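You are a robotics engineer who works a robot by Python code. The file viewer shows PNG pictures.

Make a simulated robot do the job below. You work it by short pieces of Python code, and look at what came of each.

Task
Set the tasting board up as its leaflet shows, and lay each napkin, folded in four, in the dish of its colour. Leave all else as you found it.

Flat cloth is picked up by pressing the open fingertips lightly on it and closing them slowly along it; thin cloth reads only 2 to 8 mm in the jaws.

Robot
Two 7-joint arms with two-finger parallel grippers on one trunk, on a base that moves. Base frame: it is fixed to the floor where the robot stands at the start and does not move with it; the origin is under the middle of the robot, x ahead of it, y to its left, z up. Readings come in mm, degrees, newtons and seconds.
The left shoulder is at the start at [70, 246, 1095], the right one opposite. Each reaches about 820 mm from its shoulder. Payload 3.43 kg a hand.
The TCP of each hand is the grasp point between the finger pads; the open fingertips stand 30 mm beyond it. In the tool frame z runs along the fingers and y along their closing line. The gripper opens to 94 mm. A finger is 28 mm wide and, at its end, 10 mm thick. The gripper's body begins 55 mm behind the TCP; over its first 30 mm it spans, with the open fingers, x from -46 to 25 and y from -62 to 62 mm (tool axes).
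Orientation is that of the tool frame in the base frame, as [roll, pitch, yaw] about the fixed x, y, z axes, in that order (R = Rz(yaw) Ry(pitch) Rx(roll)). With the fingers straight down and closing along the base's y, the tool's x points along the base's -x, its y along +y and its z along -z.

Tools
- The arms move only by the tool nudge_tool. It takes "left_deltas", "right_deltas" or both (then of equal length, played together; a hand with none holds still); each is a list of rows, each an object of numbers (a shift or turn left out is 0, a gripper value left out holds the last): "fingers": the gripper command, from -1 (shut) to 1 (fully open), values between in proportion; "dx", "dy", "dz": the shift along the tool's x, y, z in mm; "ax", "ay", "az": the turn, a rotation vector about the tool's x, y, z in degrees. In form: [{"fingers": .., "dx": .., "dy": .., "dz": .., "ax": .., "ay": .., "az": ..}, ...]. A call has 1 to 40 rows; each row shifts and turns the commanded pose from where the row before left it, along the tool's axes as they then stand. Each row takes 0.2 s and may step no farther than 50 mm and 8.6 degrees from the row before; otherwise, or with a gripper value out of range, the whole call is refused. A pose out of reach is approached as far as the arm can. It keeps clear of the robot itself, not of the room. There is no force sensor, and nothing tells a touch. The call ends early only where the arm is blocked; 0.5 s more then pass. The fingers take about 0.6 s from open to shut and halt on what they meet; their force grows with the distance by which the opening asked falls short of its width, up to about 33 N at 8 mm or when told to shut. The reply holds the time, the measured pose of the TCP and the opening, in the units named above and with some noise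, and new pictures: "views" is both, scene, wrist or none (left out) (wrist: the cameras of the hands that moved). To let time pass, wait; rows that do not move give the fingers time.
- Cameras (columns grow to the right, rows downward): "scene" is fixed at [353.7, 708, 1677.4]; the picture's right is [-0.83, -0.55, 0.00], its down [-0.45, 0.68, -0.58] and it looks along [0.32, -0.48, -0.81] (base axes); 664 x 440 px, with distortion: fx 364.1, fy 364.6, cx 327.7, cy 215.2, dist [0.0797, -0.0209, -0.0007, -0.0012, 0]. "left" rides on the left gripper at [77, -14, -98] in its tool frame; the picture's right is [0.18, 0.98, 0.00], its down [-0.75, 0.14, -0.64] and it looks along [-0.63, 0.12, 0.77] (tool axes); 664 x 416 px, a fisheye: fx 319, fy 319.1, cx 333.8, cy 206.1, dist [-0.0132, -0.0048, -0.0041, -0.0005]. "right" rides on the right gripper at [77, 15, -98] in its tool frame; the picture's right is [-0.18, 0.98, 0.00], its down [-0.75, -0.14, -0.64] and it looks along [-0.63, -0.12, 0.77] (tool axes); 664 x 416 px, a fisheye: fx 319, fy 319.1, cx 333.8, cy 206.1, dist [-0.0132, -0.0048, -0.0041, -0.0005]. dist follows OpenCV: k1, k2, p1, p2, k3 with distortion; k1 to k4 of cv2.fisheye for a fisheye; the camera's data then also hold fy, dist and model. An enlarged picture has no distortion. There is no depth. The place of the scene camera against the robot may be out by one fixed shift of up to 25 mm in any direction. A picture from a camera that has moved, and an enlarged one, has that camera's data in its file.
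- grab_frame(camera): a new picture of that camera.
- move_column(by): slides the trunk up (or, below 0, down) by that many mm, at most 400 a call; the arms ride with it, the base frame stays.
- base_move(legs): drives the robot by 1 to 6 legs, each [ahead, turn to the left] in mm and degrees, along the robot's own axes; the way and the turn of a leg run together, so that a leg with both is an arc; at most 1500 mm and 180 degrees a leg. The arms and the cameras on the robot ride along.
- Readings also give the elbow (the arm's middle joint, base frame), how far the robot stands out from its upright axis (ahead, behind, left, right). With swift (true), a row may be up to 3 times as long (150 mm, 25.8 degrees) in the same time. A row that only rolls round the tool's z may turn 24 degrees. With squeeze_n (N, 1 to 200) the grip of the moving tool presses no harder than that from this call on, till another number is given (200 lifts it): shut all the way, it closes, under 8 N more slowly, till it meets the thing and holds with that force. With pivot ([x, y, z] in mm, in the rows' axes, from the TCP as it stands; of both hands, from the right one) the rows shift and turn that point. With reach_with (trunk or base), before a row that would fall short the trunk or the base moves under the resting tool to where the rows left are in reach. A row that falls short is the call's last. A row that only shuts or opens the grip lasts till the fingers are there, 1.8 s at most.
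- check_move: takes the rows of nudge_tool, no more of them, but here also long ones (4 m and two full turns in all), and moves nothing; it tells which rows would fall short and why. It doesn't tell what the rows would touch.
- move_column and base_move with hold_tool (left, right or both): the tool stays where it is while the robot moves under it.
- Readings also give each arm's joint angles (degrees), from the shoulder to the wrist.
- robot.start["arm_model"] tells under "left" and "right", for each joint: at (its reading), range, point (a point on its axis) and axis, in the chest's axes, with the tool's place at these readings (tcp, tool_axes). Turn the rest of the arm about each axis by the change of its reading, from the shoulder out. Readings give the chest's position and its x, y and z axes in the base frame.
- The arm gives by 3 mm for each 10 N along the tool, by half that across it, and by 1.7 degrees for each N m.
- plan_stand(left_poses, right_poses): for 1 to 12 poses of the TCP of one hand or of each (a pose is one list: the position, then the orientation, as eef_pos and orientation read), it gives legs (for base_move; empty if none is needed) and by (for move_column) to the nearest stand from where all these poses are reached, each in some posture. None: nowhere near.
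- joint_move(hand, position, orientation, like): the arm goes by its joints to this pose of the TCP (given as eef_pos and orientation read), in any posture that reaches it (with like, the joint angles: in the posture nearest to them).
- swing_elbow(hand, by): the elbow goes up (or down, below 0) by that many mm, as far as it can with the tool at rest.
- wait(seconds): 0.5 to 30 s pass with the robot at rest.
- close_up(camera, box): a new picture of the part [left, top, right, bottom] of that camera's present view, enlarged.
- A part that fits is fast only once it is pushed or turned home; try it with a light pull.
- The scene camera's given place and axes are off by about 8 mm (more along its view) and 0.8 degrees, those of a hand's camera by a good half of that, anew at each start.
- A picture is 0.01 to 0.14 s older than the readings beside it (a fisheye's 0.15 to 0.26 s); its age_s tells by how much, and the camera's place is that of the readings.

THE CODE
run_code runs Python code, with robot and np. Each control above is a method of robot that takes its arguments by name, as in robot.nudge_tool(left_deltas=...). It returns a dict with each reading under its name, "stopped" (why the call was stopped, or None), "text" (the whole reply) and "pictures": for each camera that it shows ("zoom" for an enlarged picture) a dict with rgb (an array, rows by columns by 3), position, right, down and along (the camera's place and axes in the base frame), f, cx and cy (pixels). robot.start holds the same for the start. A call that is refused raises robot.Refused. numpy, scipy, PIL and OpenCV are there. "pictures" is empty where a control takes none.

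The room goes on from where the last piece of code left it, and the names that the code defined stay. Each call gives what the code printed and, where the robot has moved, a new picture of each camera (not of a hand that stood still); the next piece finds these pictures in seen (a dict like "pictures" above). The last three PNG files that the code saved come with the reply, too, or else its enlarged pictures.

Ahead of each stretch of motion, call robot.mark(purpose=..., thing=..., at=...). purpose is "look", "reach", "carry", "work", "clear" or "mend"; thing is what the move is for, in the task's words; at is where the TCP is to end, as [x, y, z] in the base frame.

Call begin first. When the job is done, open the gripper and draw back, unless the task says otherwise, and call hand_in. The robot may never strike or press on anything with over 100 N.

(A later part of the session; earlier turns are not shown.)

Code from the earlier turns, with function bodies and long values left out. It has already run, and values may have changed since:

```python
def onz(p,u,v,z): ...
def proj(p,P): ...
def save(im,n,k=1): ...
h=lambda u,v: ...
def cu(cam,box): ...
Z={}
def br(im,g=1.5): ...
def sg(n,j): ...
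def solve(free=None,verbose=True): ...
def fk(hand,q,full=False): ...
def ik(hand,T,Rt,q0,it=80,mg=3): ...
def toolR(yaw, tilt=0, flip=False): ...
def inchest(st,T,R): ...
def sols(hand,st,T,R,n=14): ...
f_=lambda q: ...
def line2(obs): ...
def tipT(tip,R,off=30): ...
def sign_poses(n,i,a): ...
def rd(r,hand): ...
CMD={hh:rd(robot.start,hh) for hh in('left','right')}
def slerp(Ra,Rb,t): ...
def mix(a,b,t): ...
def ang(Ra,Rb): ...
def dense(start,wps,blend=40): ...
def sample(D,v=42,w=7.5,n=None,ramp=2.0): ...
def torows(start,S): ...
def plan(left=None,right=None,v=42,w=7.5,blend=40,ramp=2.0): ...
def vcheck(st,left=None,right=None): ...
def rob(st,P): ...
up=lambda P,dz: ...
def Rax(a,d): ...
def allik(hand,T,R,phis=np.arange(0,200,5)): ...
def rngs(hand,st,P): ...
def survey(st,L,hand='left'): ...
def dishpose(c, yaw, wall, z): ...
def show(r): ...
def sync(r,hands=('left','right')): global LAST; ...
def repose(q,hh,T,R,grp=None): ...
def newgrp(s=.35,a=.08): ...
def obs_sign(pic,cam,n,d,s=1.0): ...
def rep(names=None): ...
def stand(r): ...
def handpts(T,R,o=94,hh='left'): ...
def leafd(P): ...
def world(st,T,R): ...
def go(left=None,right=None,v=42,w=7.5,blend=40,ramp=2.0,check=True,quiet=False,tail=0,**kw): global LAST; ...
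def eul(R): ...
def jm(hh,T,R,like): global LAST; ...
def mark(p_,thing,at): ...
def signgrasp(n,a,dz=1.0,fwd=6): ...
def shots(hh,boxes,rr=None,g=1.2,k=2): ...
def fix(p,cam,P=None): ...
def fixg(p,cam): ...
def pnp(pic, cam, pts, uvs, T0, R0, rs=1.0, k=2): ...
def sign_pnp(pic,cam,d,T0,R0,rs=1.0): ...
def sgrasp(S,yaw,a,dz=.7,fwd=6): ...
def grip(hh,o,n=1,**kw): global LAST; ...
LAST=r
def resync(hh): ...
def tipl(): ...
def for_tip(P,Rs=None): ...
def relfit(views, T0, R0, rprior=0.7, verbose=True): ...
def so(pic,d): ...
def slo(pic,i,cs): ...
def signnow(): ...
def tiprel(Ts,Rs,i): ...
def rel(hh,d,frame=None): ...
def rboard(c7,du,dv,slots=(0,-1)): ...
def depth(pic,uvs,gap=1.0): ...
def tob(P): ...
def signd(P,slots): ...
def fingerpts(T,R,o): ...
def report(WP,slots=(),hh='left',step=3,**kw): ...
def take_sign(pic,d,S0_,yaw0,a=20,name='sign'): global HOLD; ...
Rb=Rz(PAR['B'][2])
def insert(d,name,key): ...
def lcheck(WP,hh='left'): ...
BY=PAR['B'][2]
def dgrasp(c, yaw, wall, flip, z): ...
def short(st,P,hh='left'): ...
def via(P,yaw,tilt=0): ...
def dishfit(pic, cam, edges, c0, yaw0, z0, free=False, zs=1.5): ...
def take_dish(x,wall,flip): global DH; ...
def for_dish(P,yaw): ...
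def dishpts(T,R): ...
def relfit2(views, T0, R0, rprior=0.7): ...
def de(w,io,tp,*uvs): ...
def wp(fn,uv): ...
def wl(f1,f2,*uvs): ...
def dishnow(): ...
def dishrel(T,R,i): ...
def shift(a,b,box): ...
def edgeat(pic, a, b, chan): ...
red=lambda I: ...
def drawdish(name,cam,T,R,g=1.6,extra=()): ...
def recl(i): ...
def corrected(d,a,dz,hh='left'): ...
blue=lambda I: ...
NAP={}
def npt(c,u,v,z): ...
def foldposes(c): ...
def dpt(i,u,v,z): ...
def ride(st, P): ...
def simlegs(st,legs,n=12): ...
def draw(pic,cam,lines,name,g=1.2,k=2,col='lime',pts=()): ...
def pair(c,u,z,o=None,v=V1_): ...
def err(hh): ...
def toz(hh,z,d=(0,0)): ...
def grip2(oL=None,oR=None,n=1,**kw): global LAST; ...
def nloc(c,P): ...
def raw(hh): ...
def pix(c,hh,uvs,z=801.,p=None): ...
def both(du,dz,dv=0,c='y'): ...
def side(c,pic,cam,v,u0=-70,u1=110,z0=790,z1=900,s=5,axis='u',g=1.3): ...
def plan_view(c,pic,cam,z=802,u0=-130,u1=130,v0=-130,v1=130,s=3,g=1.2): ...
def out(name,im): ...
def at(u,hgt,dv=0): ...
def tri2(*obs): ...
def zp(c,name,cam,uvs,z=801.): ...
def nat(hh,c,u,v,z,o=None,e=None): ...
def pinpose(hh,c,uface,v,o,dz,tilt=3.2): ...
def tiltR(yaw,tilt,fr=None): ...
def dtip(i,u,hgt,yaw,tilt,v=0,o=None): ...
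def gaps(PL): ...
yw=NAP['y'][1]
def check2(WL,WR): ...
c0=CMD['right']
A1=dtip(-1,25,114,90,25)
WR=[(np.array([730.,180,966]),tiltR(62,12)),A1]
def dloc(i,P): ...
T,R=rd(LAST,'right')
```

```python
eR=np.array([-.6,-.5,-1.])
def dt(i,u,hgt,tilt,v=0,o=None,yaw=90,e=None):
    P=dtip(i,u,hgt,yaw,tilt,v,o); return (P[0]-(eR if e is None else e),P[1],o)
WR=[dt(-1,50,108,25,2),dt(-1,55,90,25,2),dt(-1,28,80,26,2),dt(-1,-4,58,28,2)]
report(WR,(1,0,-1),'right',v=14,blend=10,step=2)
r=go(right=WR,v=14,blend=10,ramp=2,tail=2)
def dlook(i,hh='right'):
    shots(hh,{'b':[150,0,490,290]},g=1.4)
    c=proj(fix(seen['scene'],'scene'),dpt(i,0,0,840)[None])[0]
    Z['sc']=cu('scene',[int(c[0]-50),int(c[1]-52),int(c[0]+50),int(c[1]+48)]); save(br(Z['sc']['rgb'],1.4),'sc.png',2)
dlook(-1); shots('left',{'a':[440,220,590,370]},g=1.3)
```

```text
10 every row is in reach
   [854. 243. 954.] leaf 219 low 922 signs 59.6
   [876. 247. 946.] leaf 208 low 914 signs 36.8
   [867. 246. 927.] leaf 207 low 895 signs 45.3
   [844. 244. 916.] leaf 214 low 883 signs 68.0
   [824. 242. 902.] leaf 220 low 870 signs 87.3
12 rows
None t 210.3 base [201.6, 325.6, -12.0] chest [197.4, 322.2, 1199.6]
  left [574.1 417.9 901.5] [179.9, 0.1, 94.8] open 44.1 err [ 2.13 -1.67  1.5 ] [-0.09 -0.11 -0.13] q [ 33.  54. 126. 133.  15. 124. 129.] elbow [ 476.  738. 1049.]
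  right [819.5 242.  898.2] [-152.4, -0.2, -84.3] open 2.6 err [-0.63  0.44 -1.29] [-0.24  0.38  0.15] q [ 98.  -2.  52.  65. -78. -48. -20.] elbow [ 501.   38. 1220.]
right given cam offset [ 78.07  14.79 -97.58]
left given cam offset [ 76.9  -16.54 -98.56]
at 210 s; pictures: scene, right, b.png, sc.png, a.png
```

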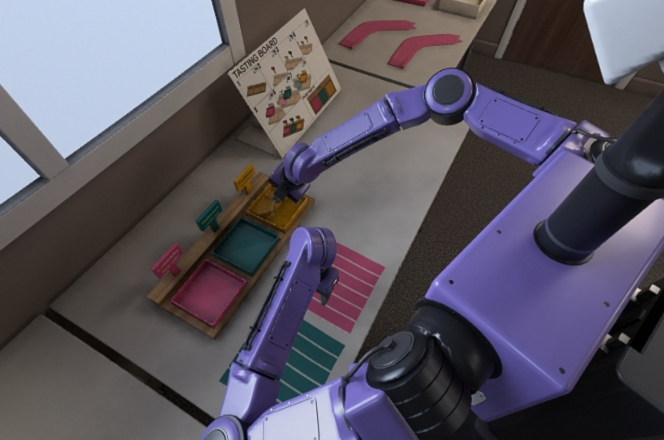

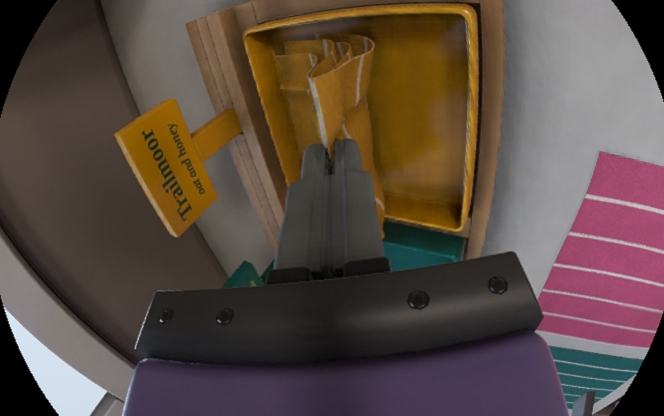

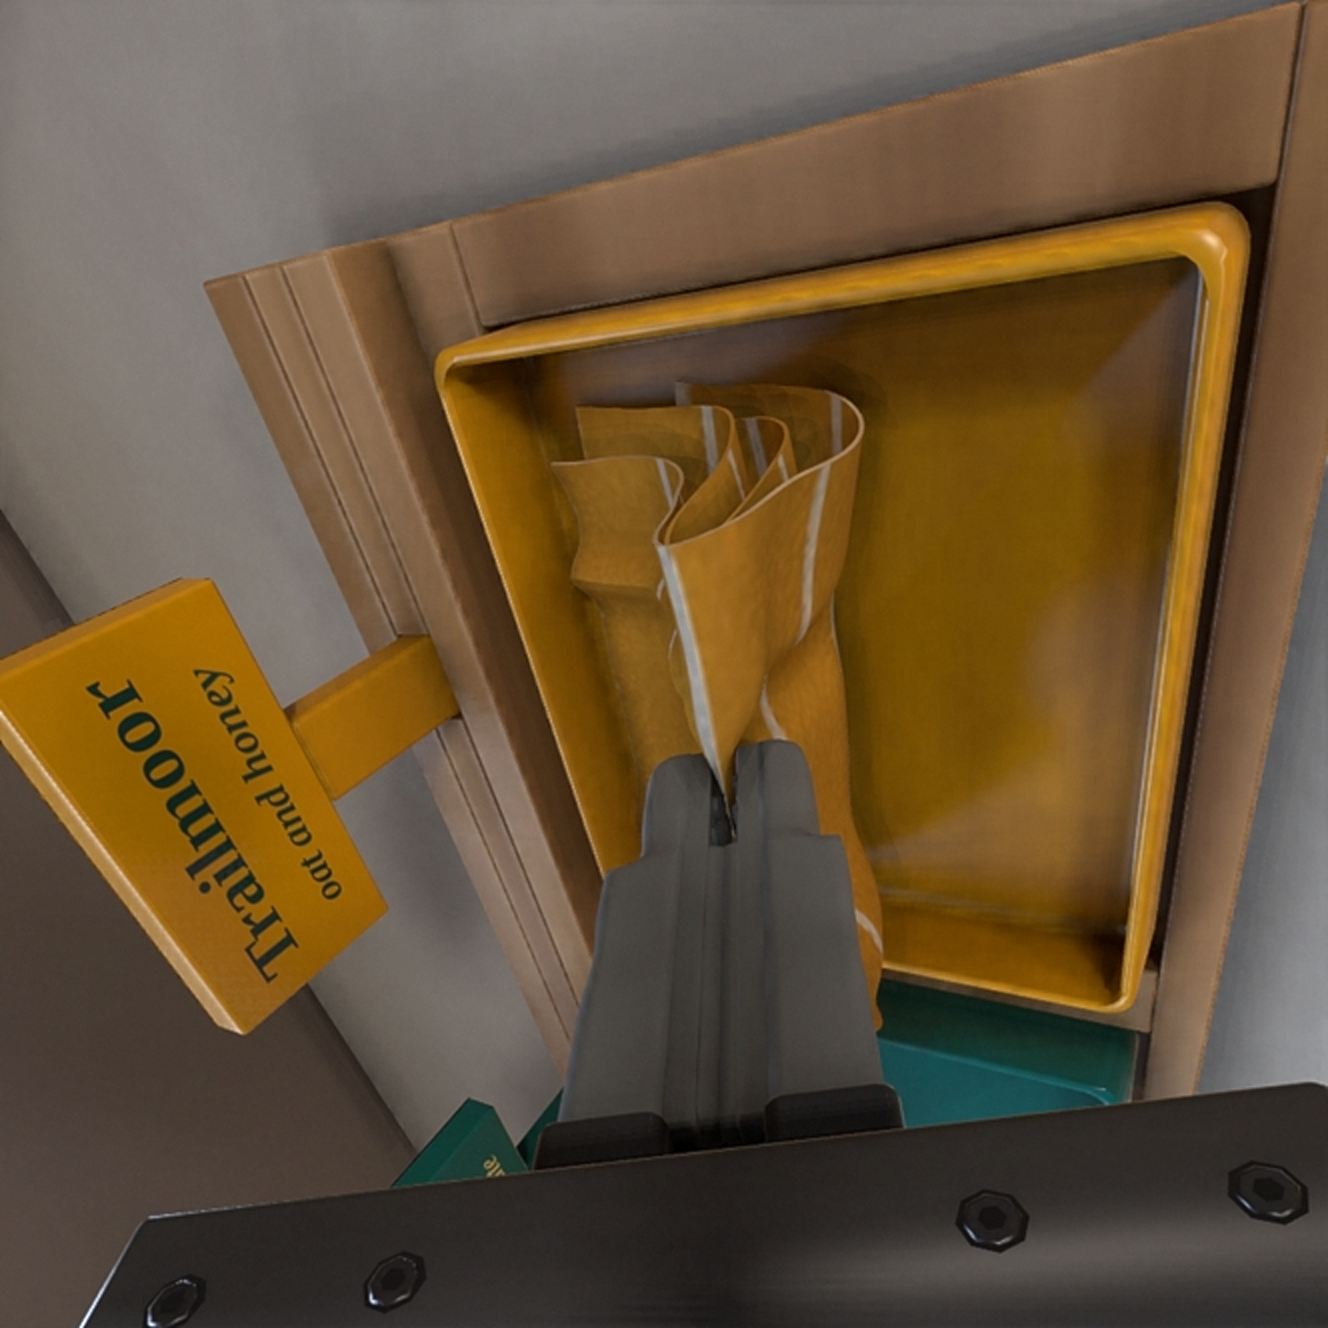

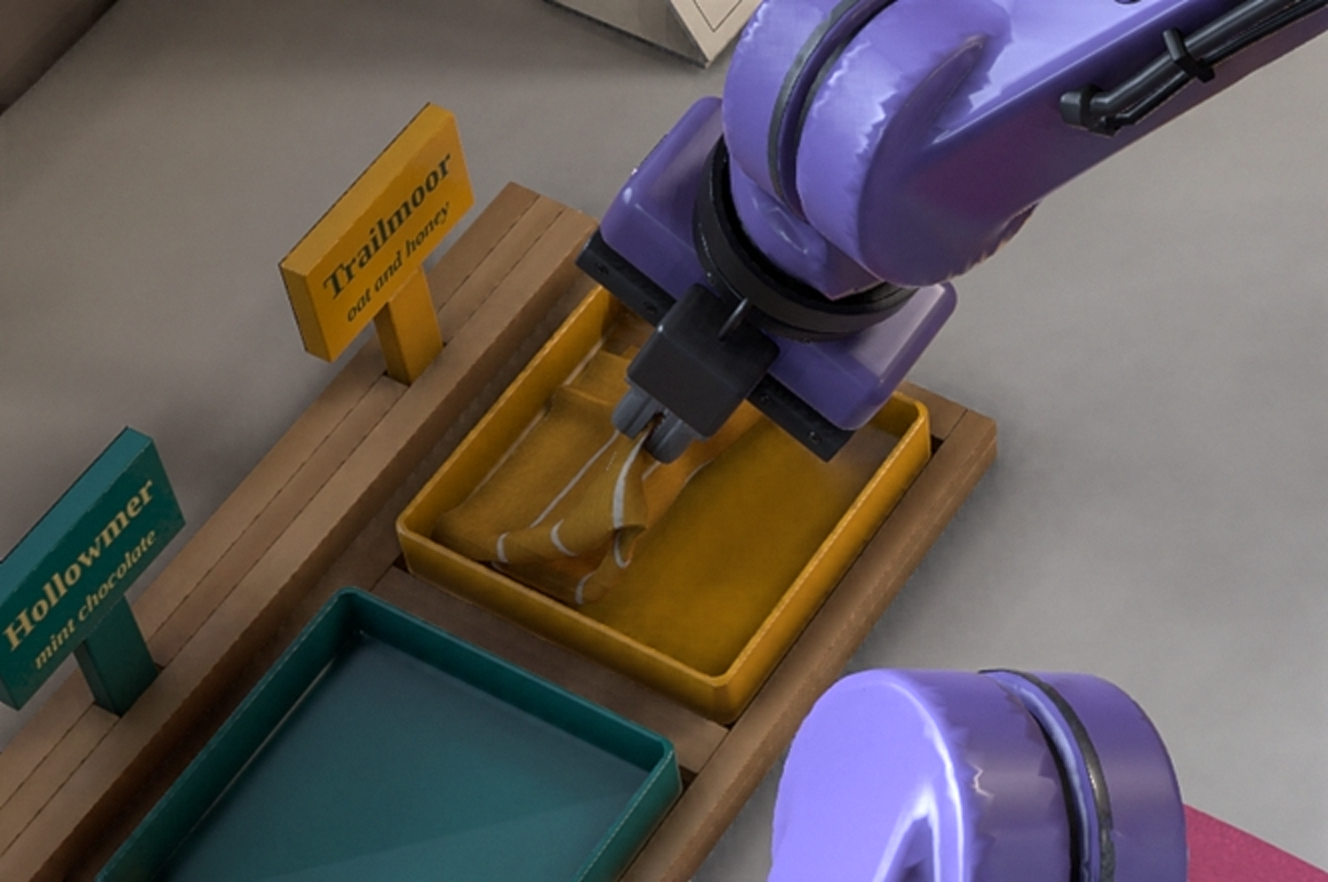

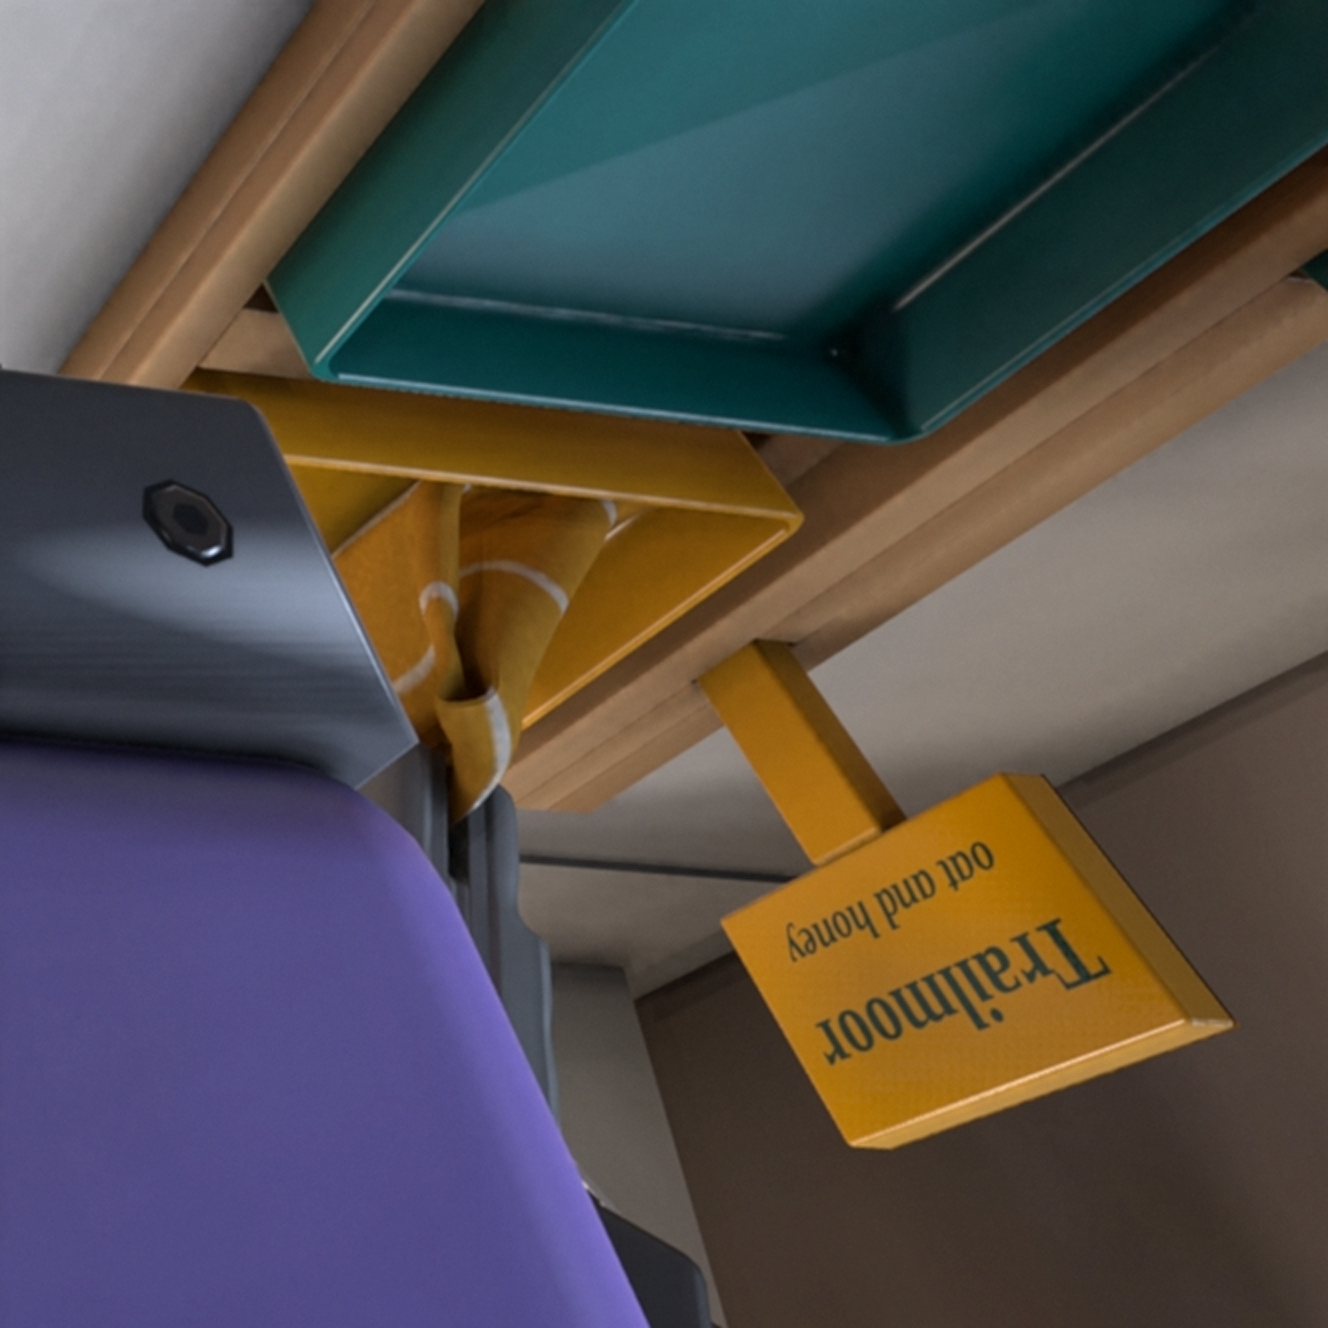

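```python
def dp(i,name,cam,uvs,hgt=2): return np.array([dloc(i,onz(fix(Z[name],cam),*h(*uv),814+hgt)) for uv in uvs])
print(dp(-1,'b','right',[(553,463),(578,407),(677,383)],3)); print(dp(-1,'sc','scene',[(433,522),(550,395),(490,563),(580,603)],4))
NAP['dy']=(dpt(-1,0,0,0)[:2],BY); NAP['dt']=(dpt(0,0,0,0)[:2],BY); NAP['dp']=(dpt(1,0,0,0)[:2],BY)
shots('right',{'b2':[260,20,400,160]},g=1.6)
out('side',side('dy',Z['b2'],'right',-45,-70,70,800,900,7,g=1.6))
T,R=rd(LAST,'right'); print('tip',dloc(-1,T+R[:,2]*30))
```

```text
[[ 59.5 -40.9   3. ]
 [ 49.6 -50.3   3. ]
 [ 26.3 -52.2   3. ]]
[[ 65.6  45.2   4. ]
 [ 62.5 -18.3   4. ]
 [ 39.2  49.6   4. ]
 [  4.1  48.4   4. ]]
right given cam offset [ 78.07  14.79 -97.58]
tip [-4.1  2.9 57.6]
at 210 s; pictures: b2.png, side.png
```

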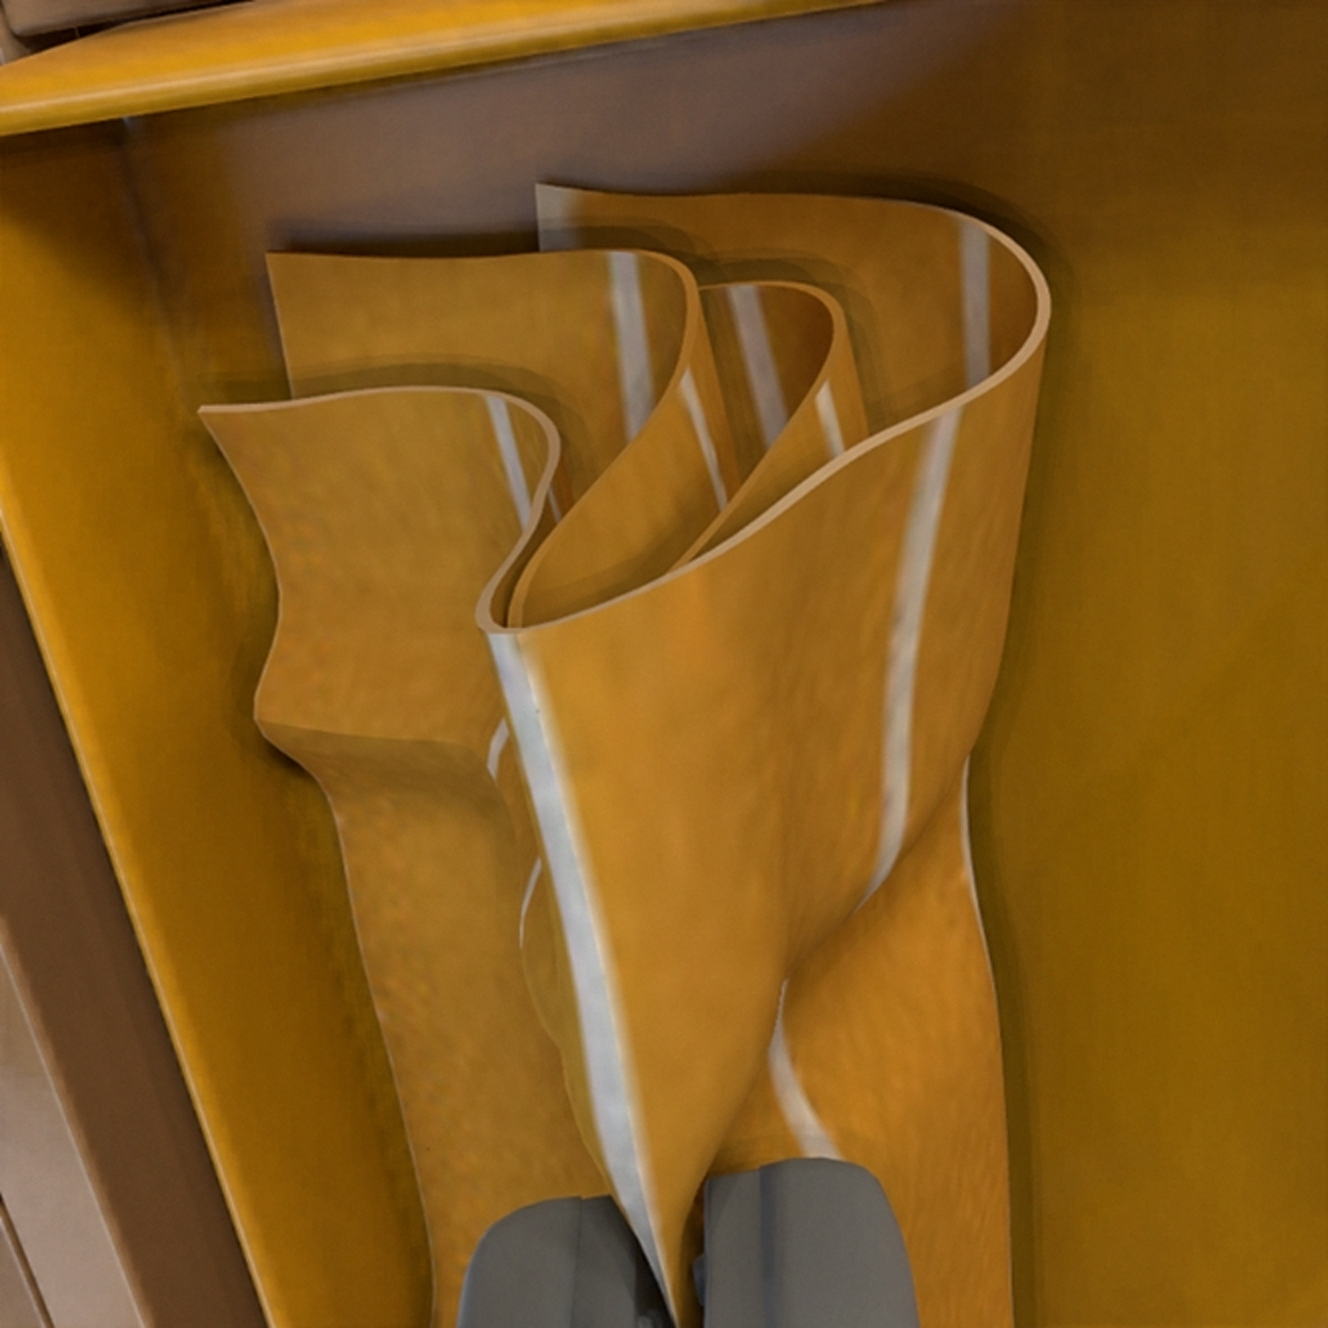

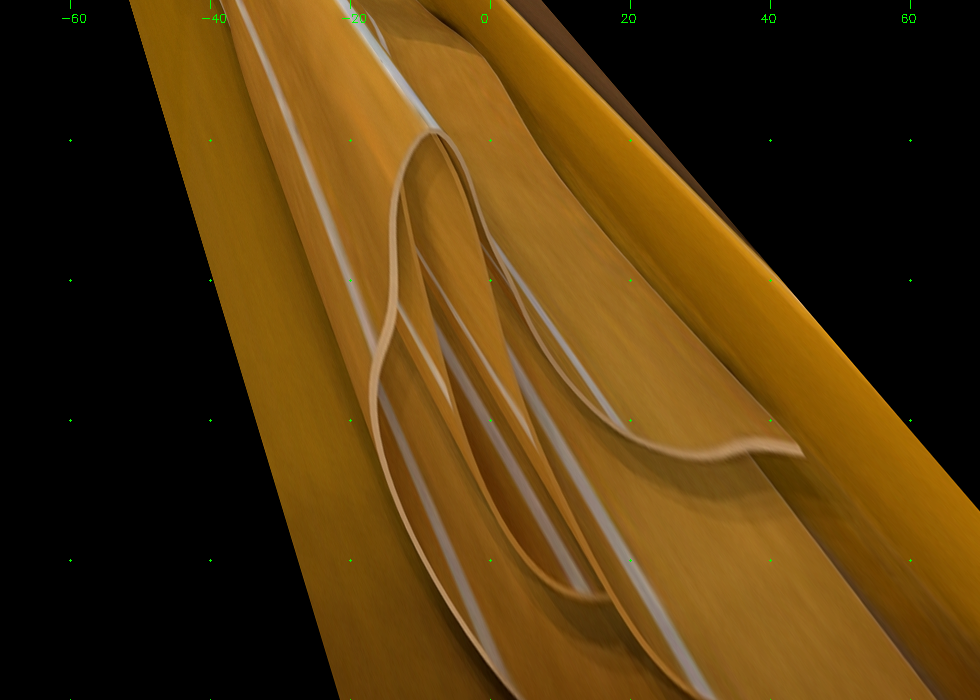

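```python
WR=[dt(-1,-30,43,26,2),dt(-1,-50,27,22,2)]
r=go(right=WR,v=11,blend=10,ramp=2,tail=2)
dlook(-1); shots('right',{'b2':[180,10,400,200]},g=1.6)
T,R=rd(LAST,'right'); print('tip',dloc(-1,T+R[:,2]*30))
```

```text
9 rows
None t 212.3 base [201.6, 325.6, -12.0] chest [197.7, 322.6, 1201.3]
  left [574.  417.9 901.5] [179.9, 0.1, 94.8] open 44.1 err [ 2.03 -1.67  1.5 ] [-0.09 -0.11 -0.13] q [ 33.  54. 126. 133.  14. 124. 129.] elbow [ 481.  737. 1049.]
  right [774.9 238.3 871.4] [-157.9, 0.0, -84.5] open 2.6 err [-2.27  0.91  1.58] [ 0.01 -0.1  -0.05] q [ 98.   0.  51.  73. -78. -50. -16.] elbow [ 503.   29. 1223.]
right given cam offset [ 77.64  14.01 -96.46]
right given cam offset [ 77.64  14.01 -96.46]
tip [-51.5   3.6  29.6]
at 212 s; pictures: scene, right, b.png, sc.png, b2.png
```

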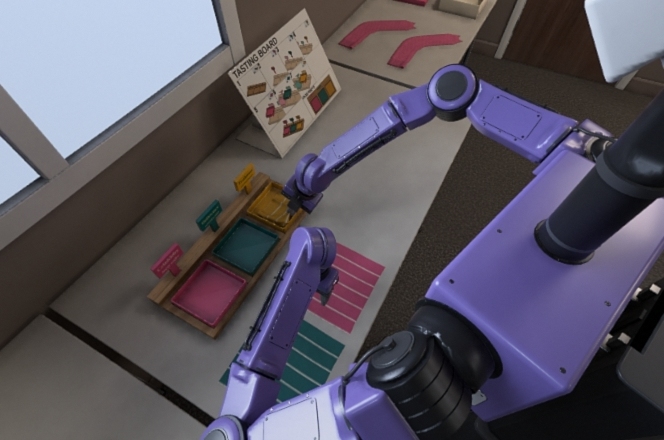

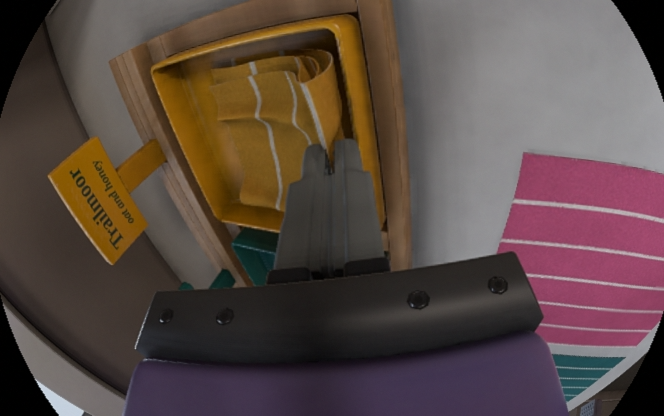

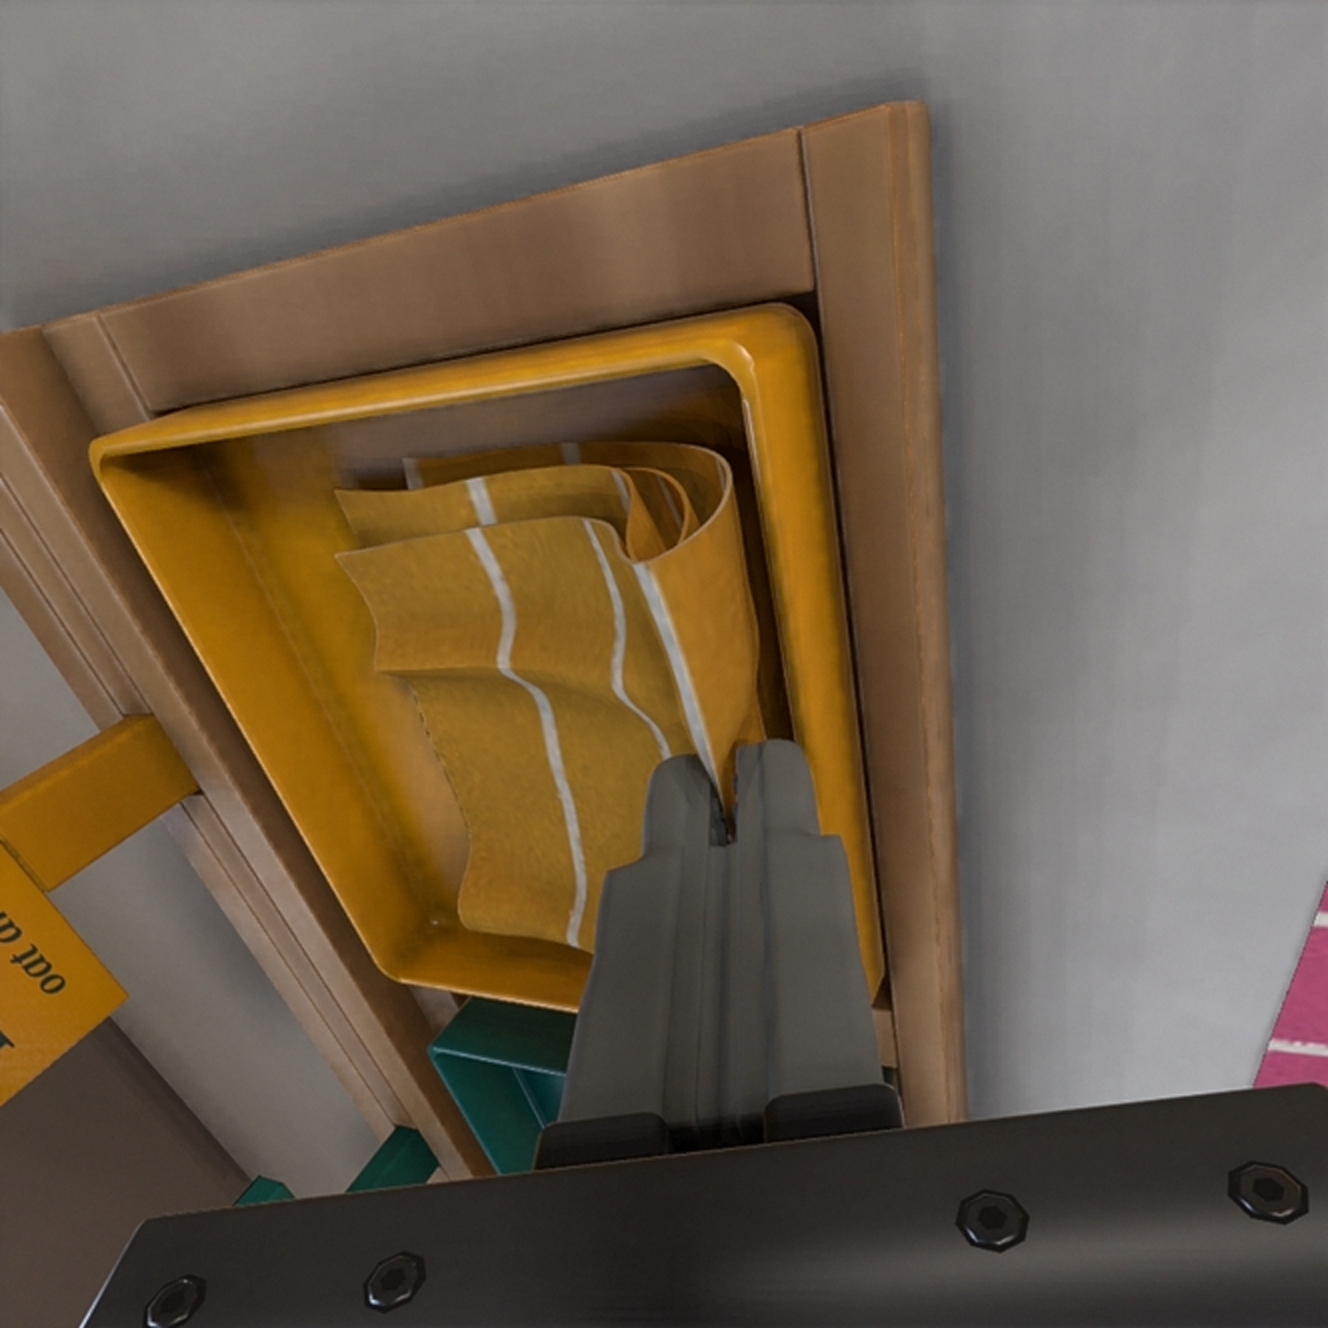

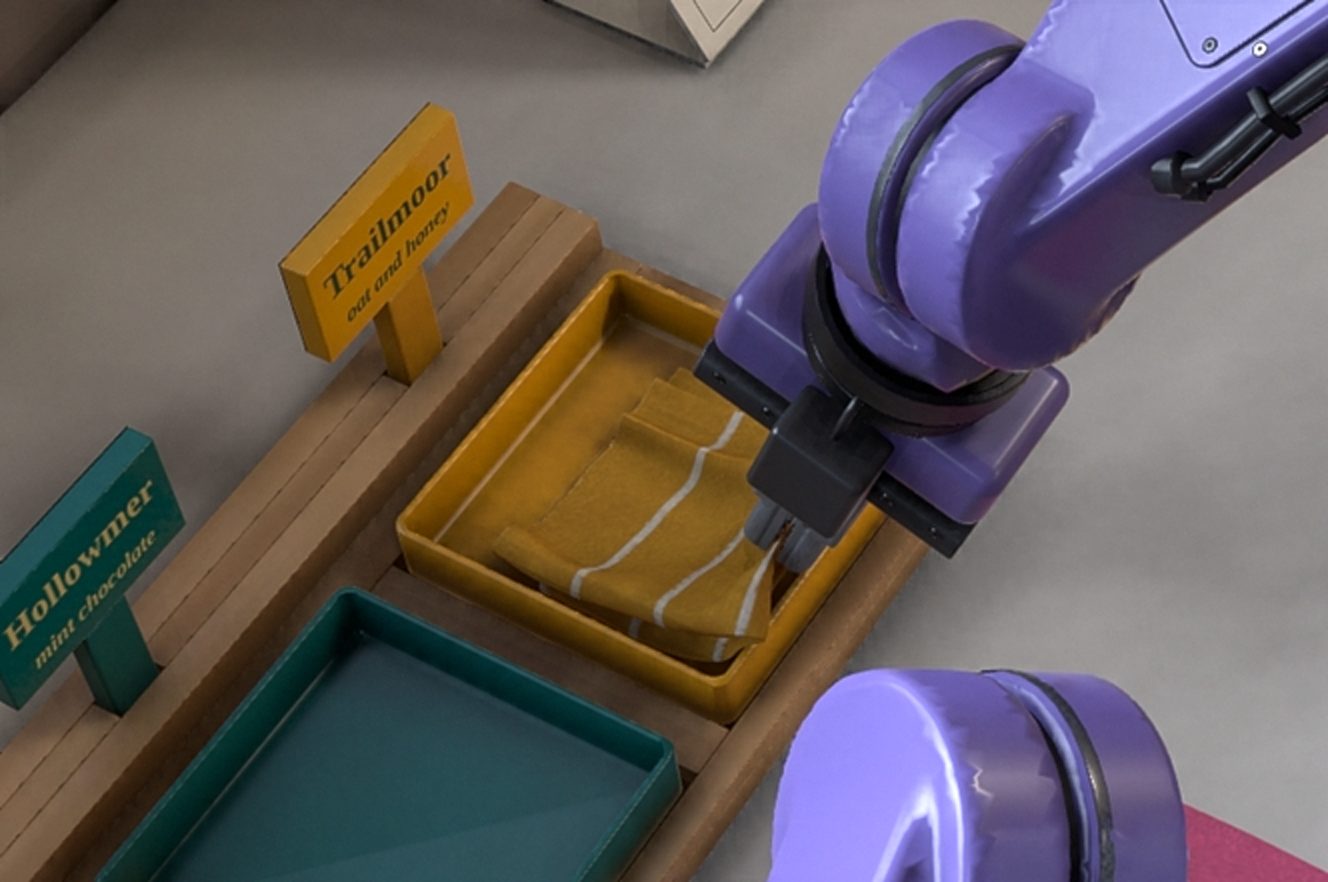

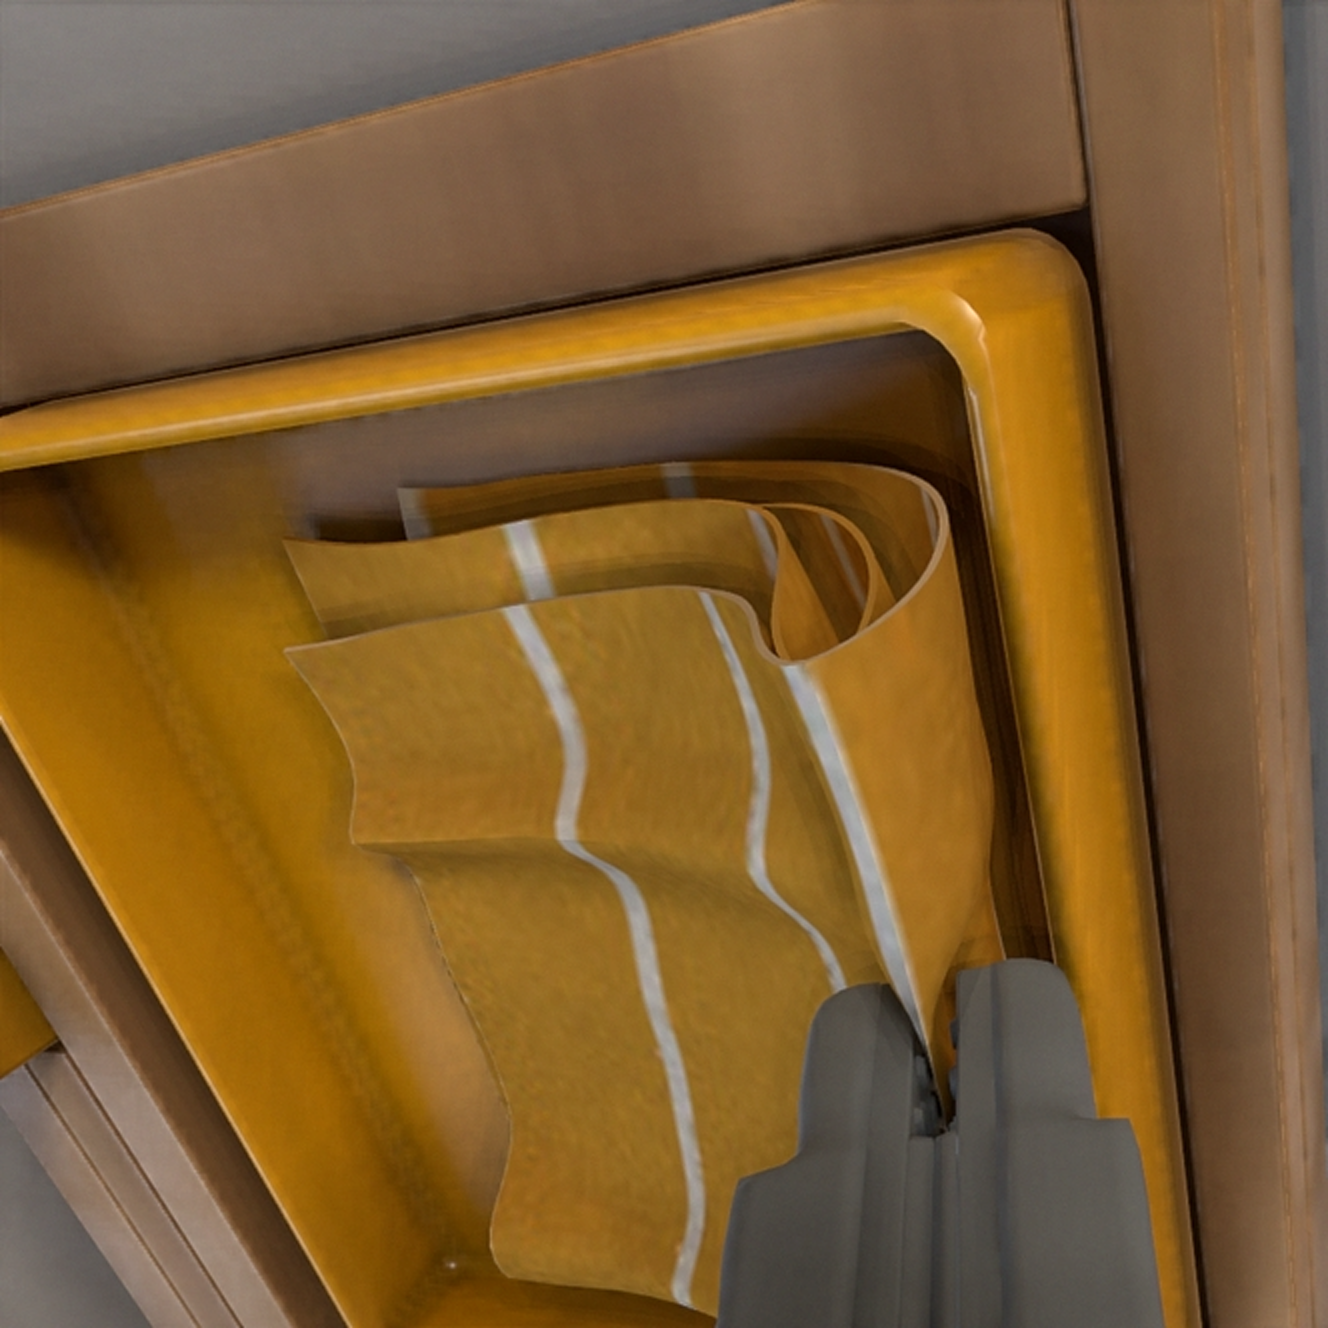

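```python
print(dp(-1,'b2','right',[(286,650),(286,538),(399,488)],3))
mark('mend','yellow napkin',dtip(-1,-31,8,90,20)[0])
WR=[dt(-1,-15,85,24,3),dt(-1,48,106,27,3),dt(-1,57,95,27,3)]
report(WR,(1,0,-1),'right',v=20,blend=25,step=2)
r=go(right=WR,v=20,blend=25,ramp=2,tail=3)
dlook(-1); shots('left',{'a':[440,220,590,370]},g=1.3)
```

```text
[[ 39.3 -35.7   3. ]
 [ 31.9 -47.6   3. ]
 [ 13.6 -51.    3. ]]
9 every row is in reach
   [781. 238. 876.] leaf 237 low 843 signs 123.0
   [798. 240. 906.] leaf 236 low 874 signs 114.6
   [826. 243. 932.] leaf 229 low 899 signs 86.6
   [862. 247. 944.] leaf 214 low 911 signs 49.9
   [881. 248. 937.] leaf 204 low 905 signs 29.9
12 rows
None t 214.8 base [201.6, 325.6, -12.0] chest [198.6, 321.5, 1198.4]
  left [574.  417.8 901.5] [179.9, 0.1, 94.8] open 44.1 err [ 2.03 -1.77  1.5 ] [-0.09 -0.11 -0.13] q [ 33.  54. 126. 133.  15. 124. 129.] elbow [ 481.  736. 1047.]
  right [879.8 247.9 936. ] [-153.1, 0.2, -84.4] open 2.6 err [-1.41 -0.59 -0.73] [0.19 0.12 0.05] q [ 91. -12.  61.  36. -65. -58. -40.] elbow [ 504.   91. 1189.]
right given cam offset [ 76.29  14.34 -96.27]
left given cam offset [ 77.09 -16.42 -98.56]
at 215 s; pictures: scene, right, b.png, sc.png, a.png
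```

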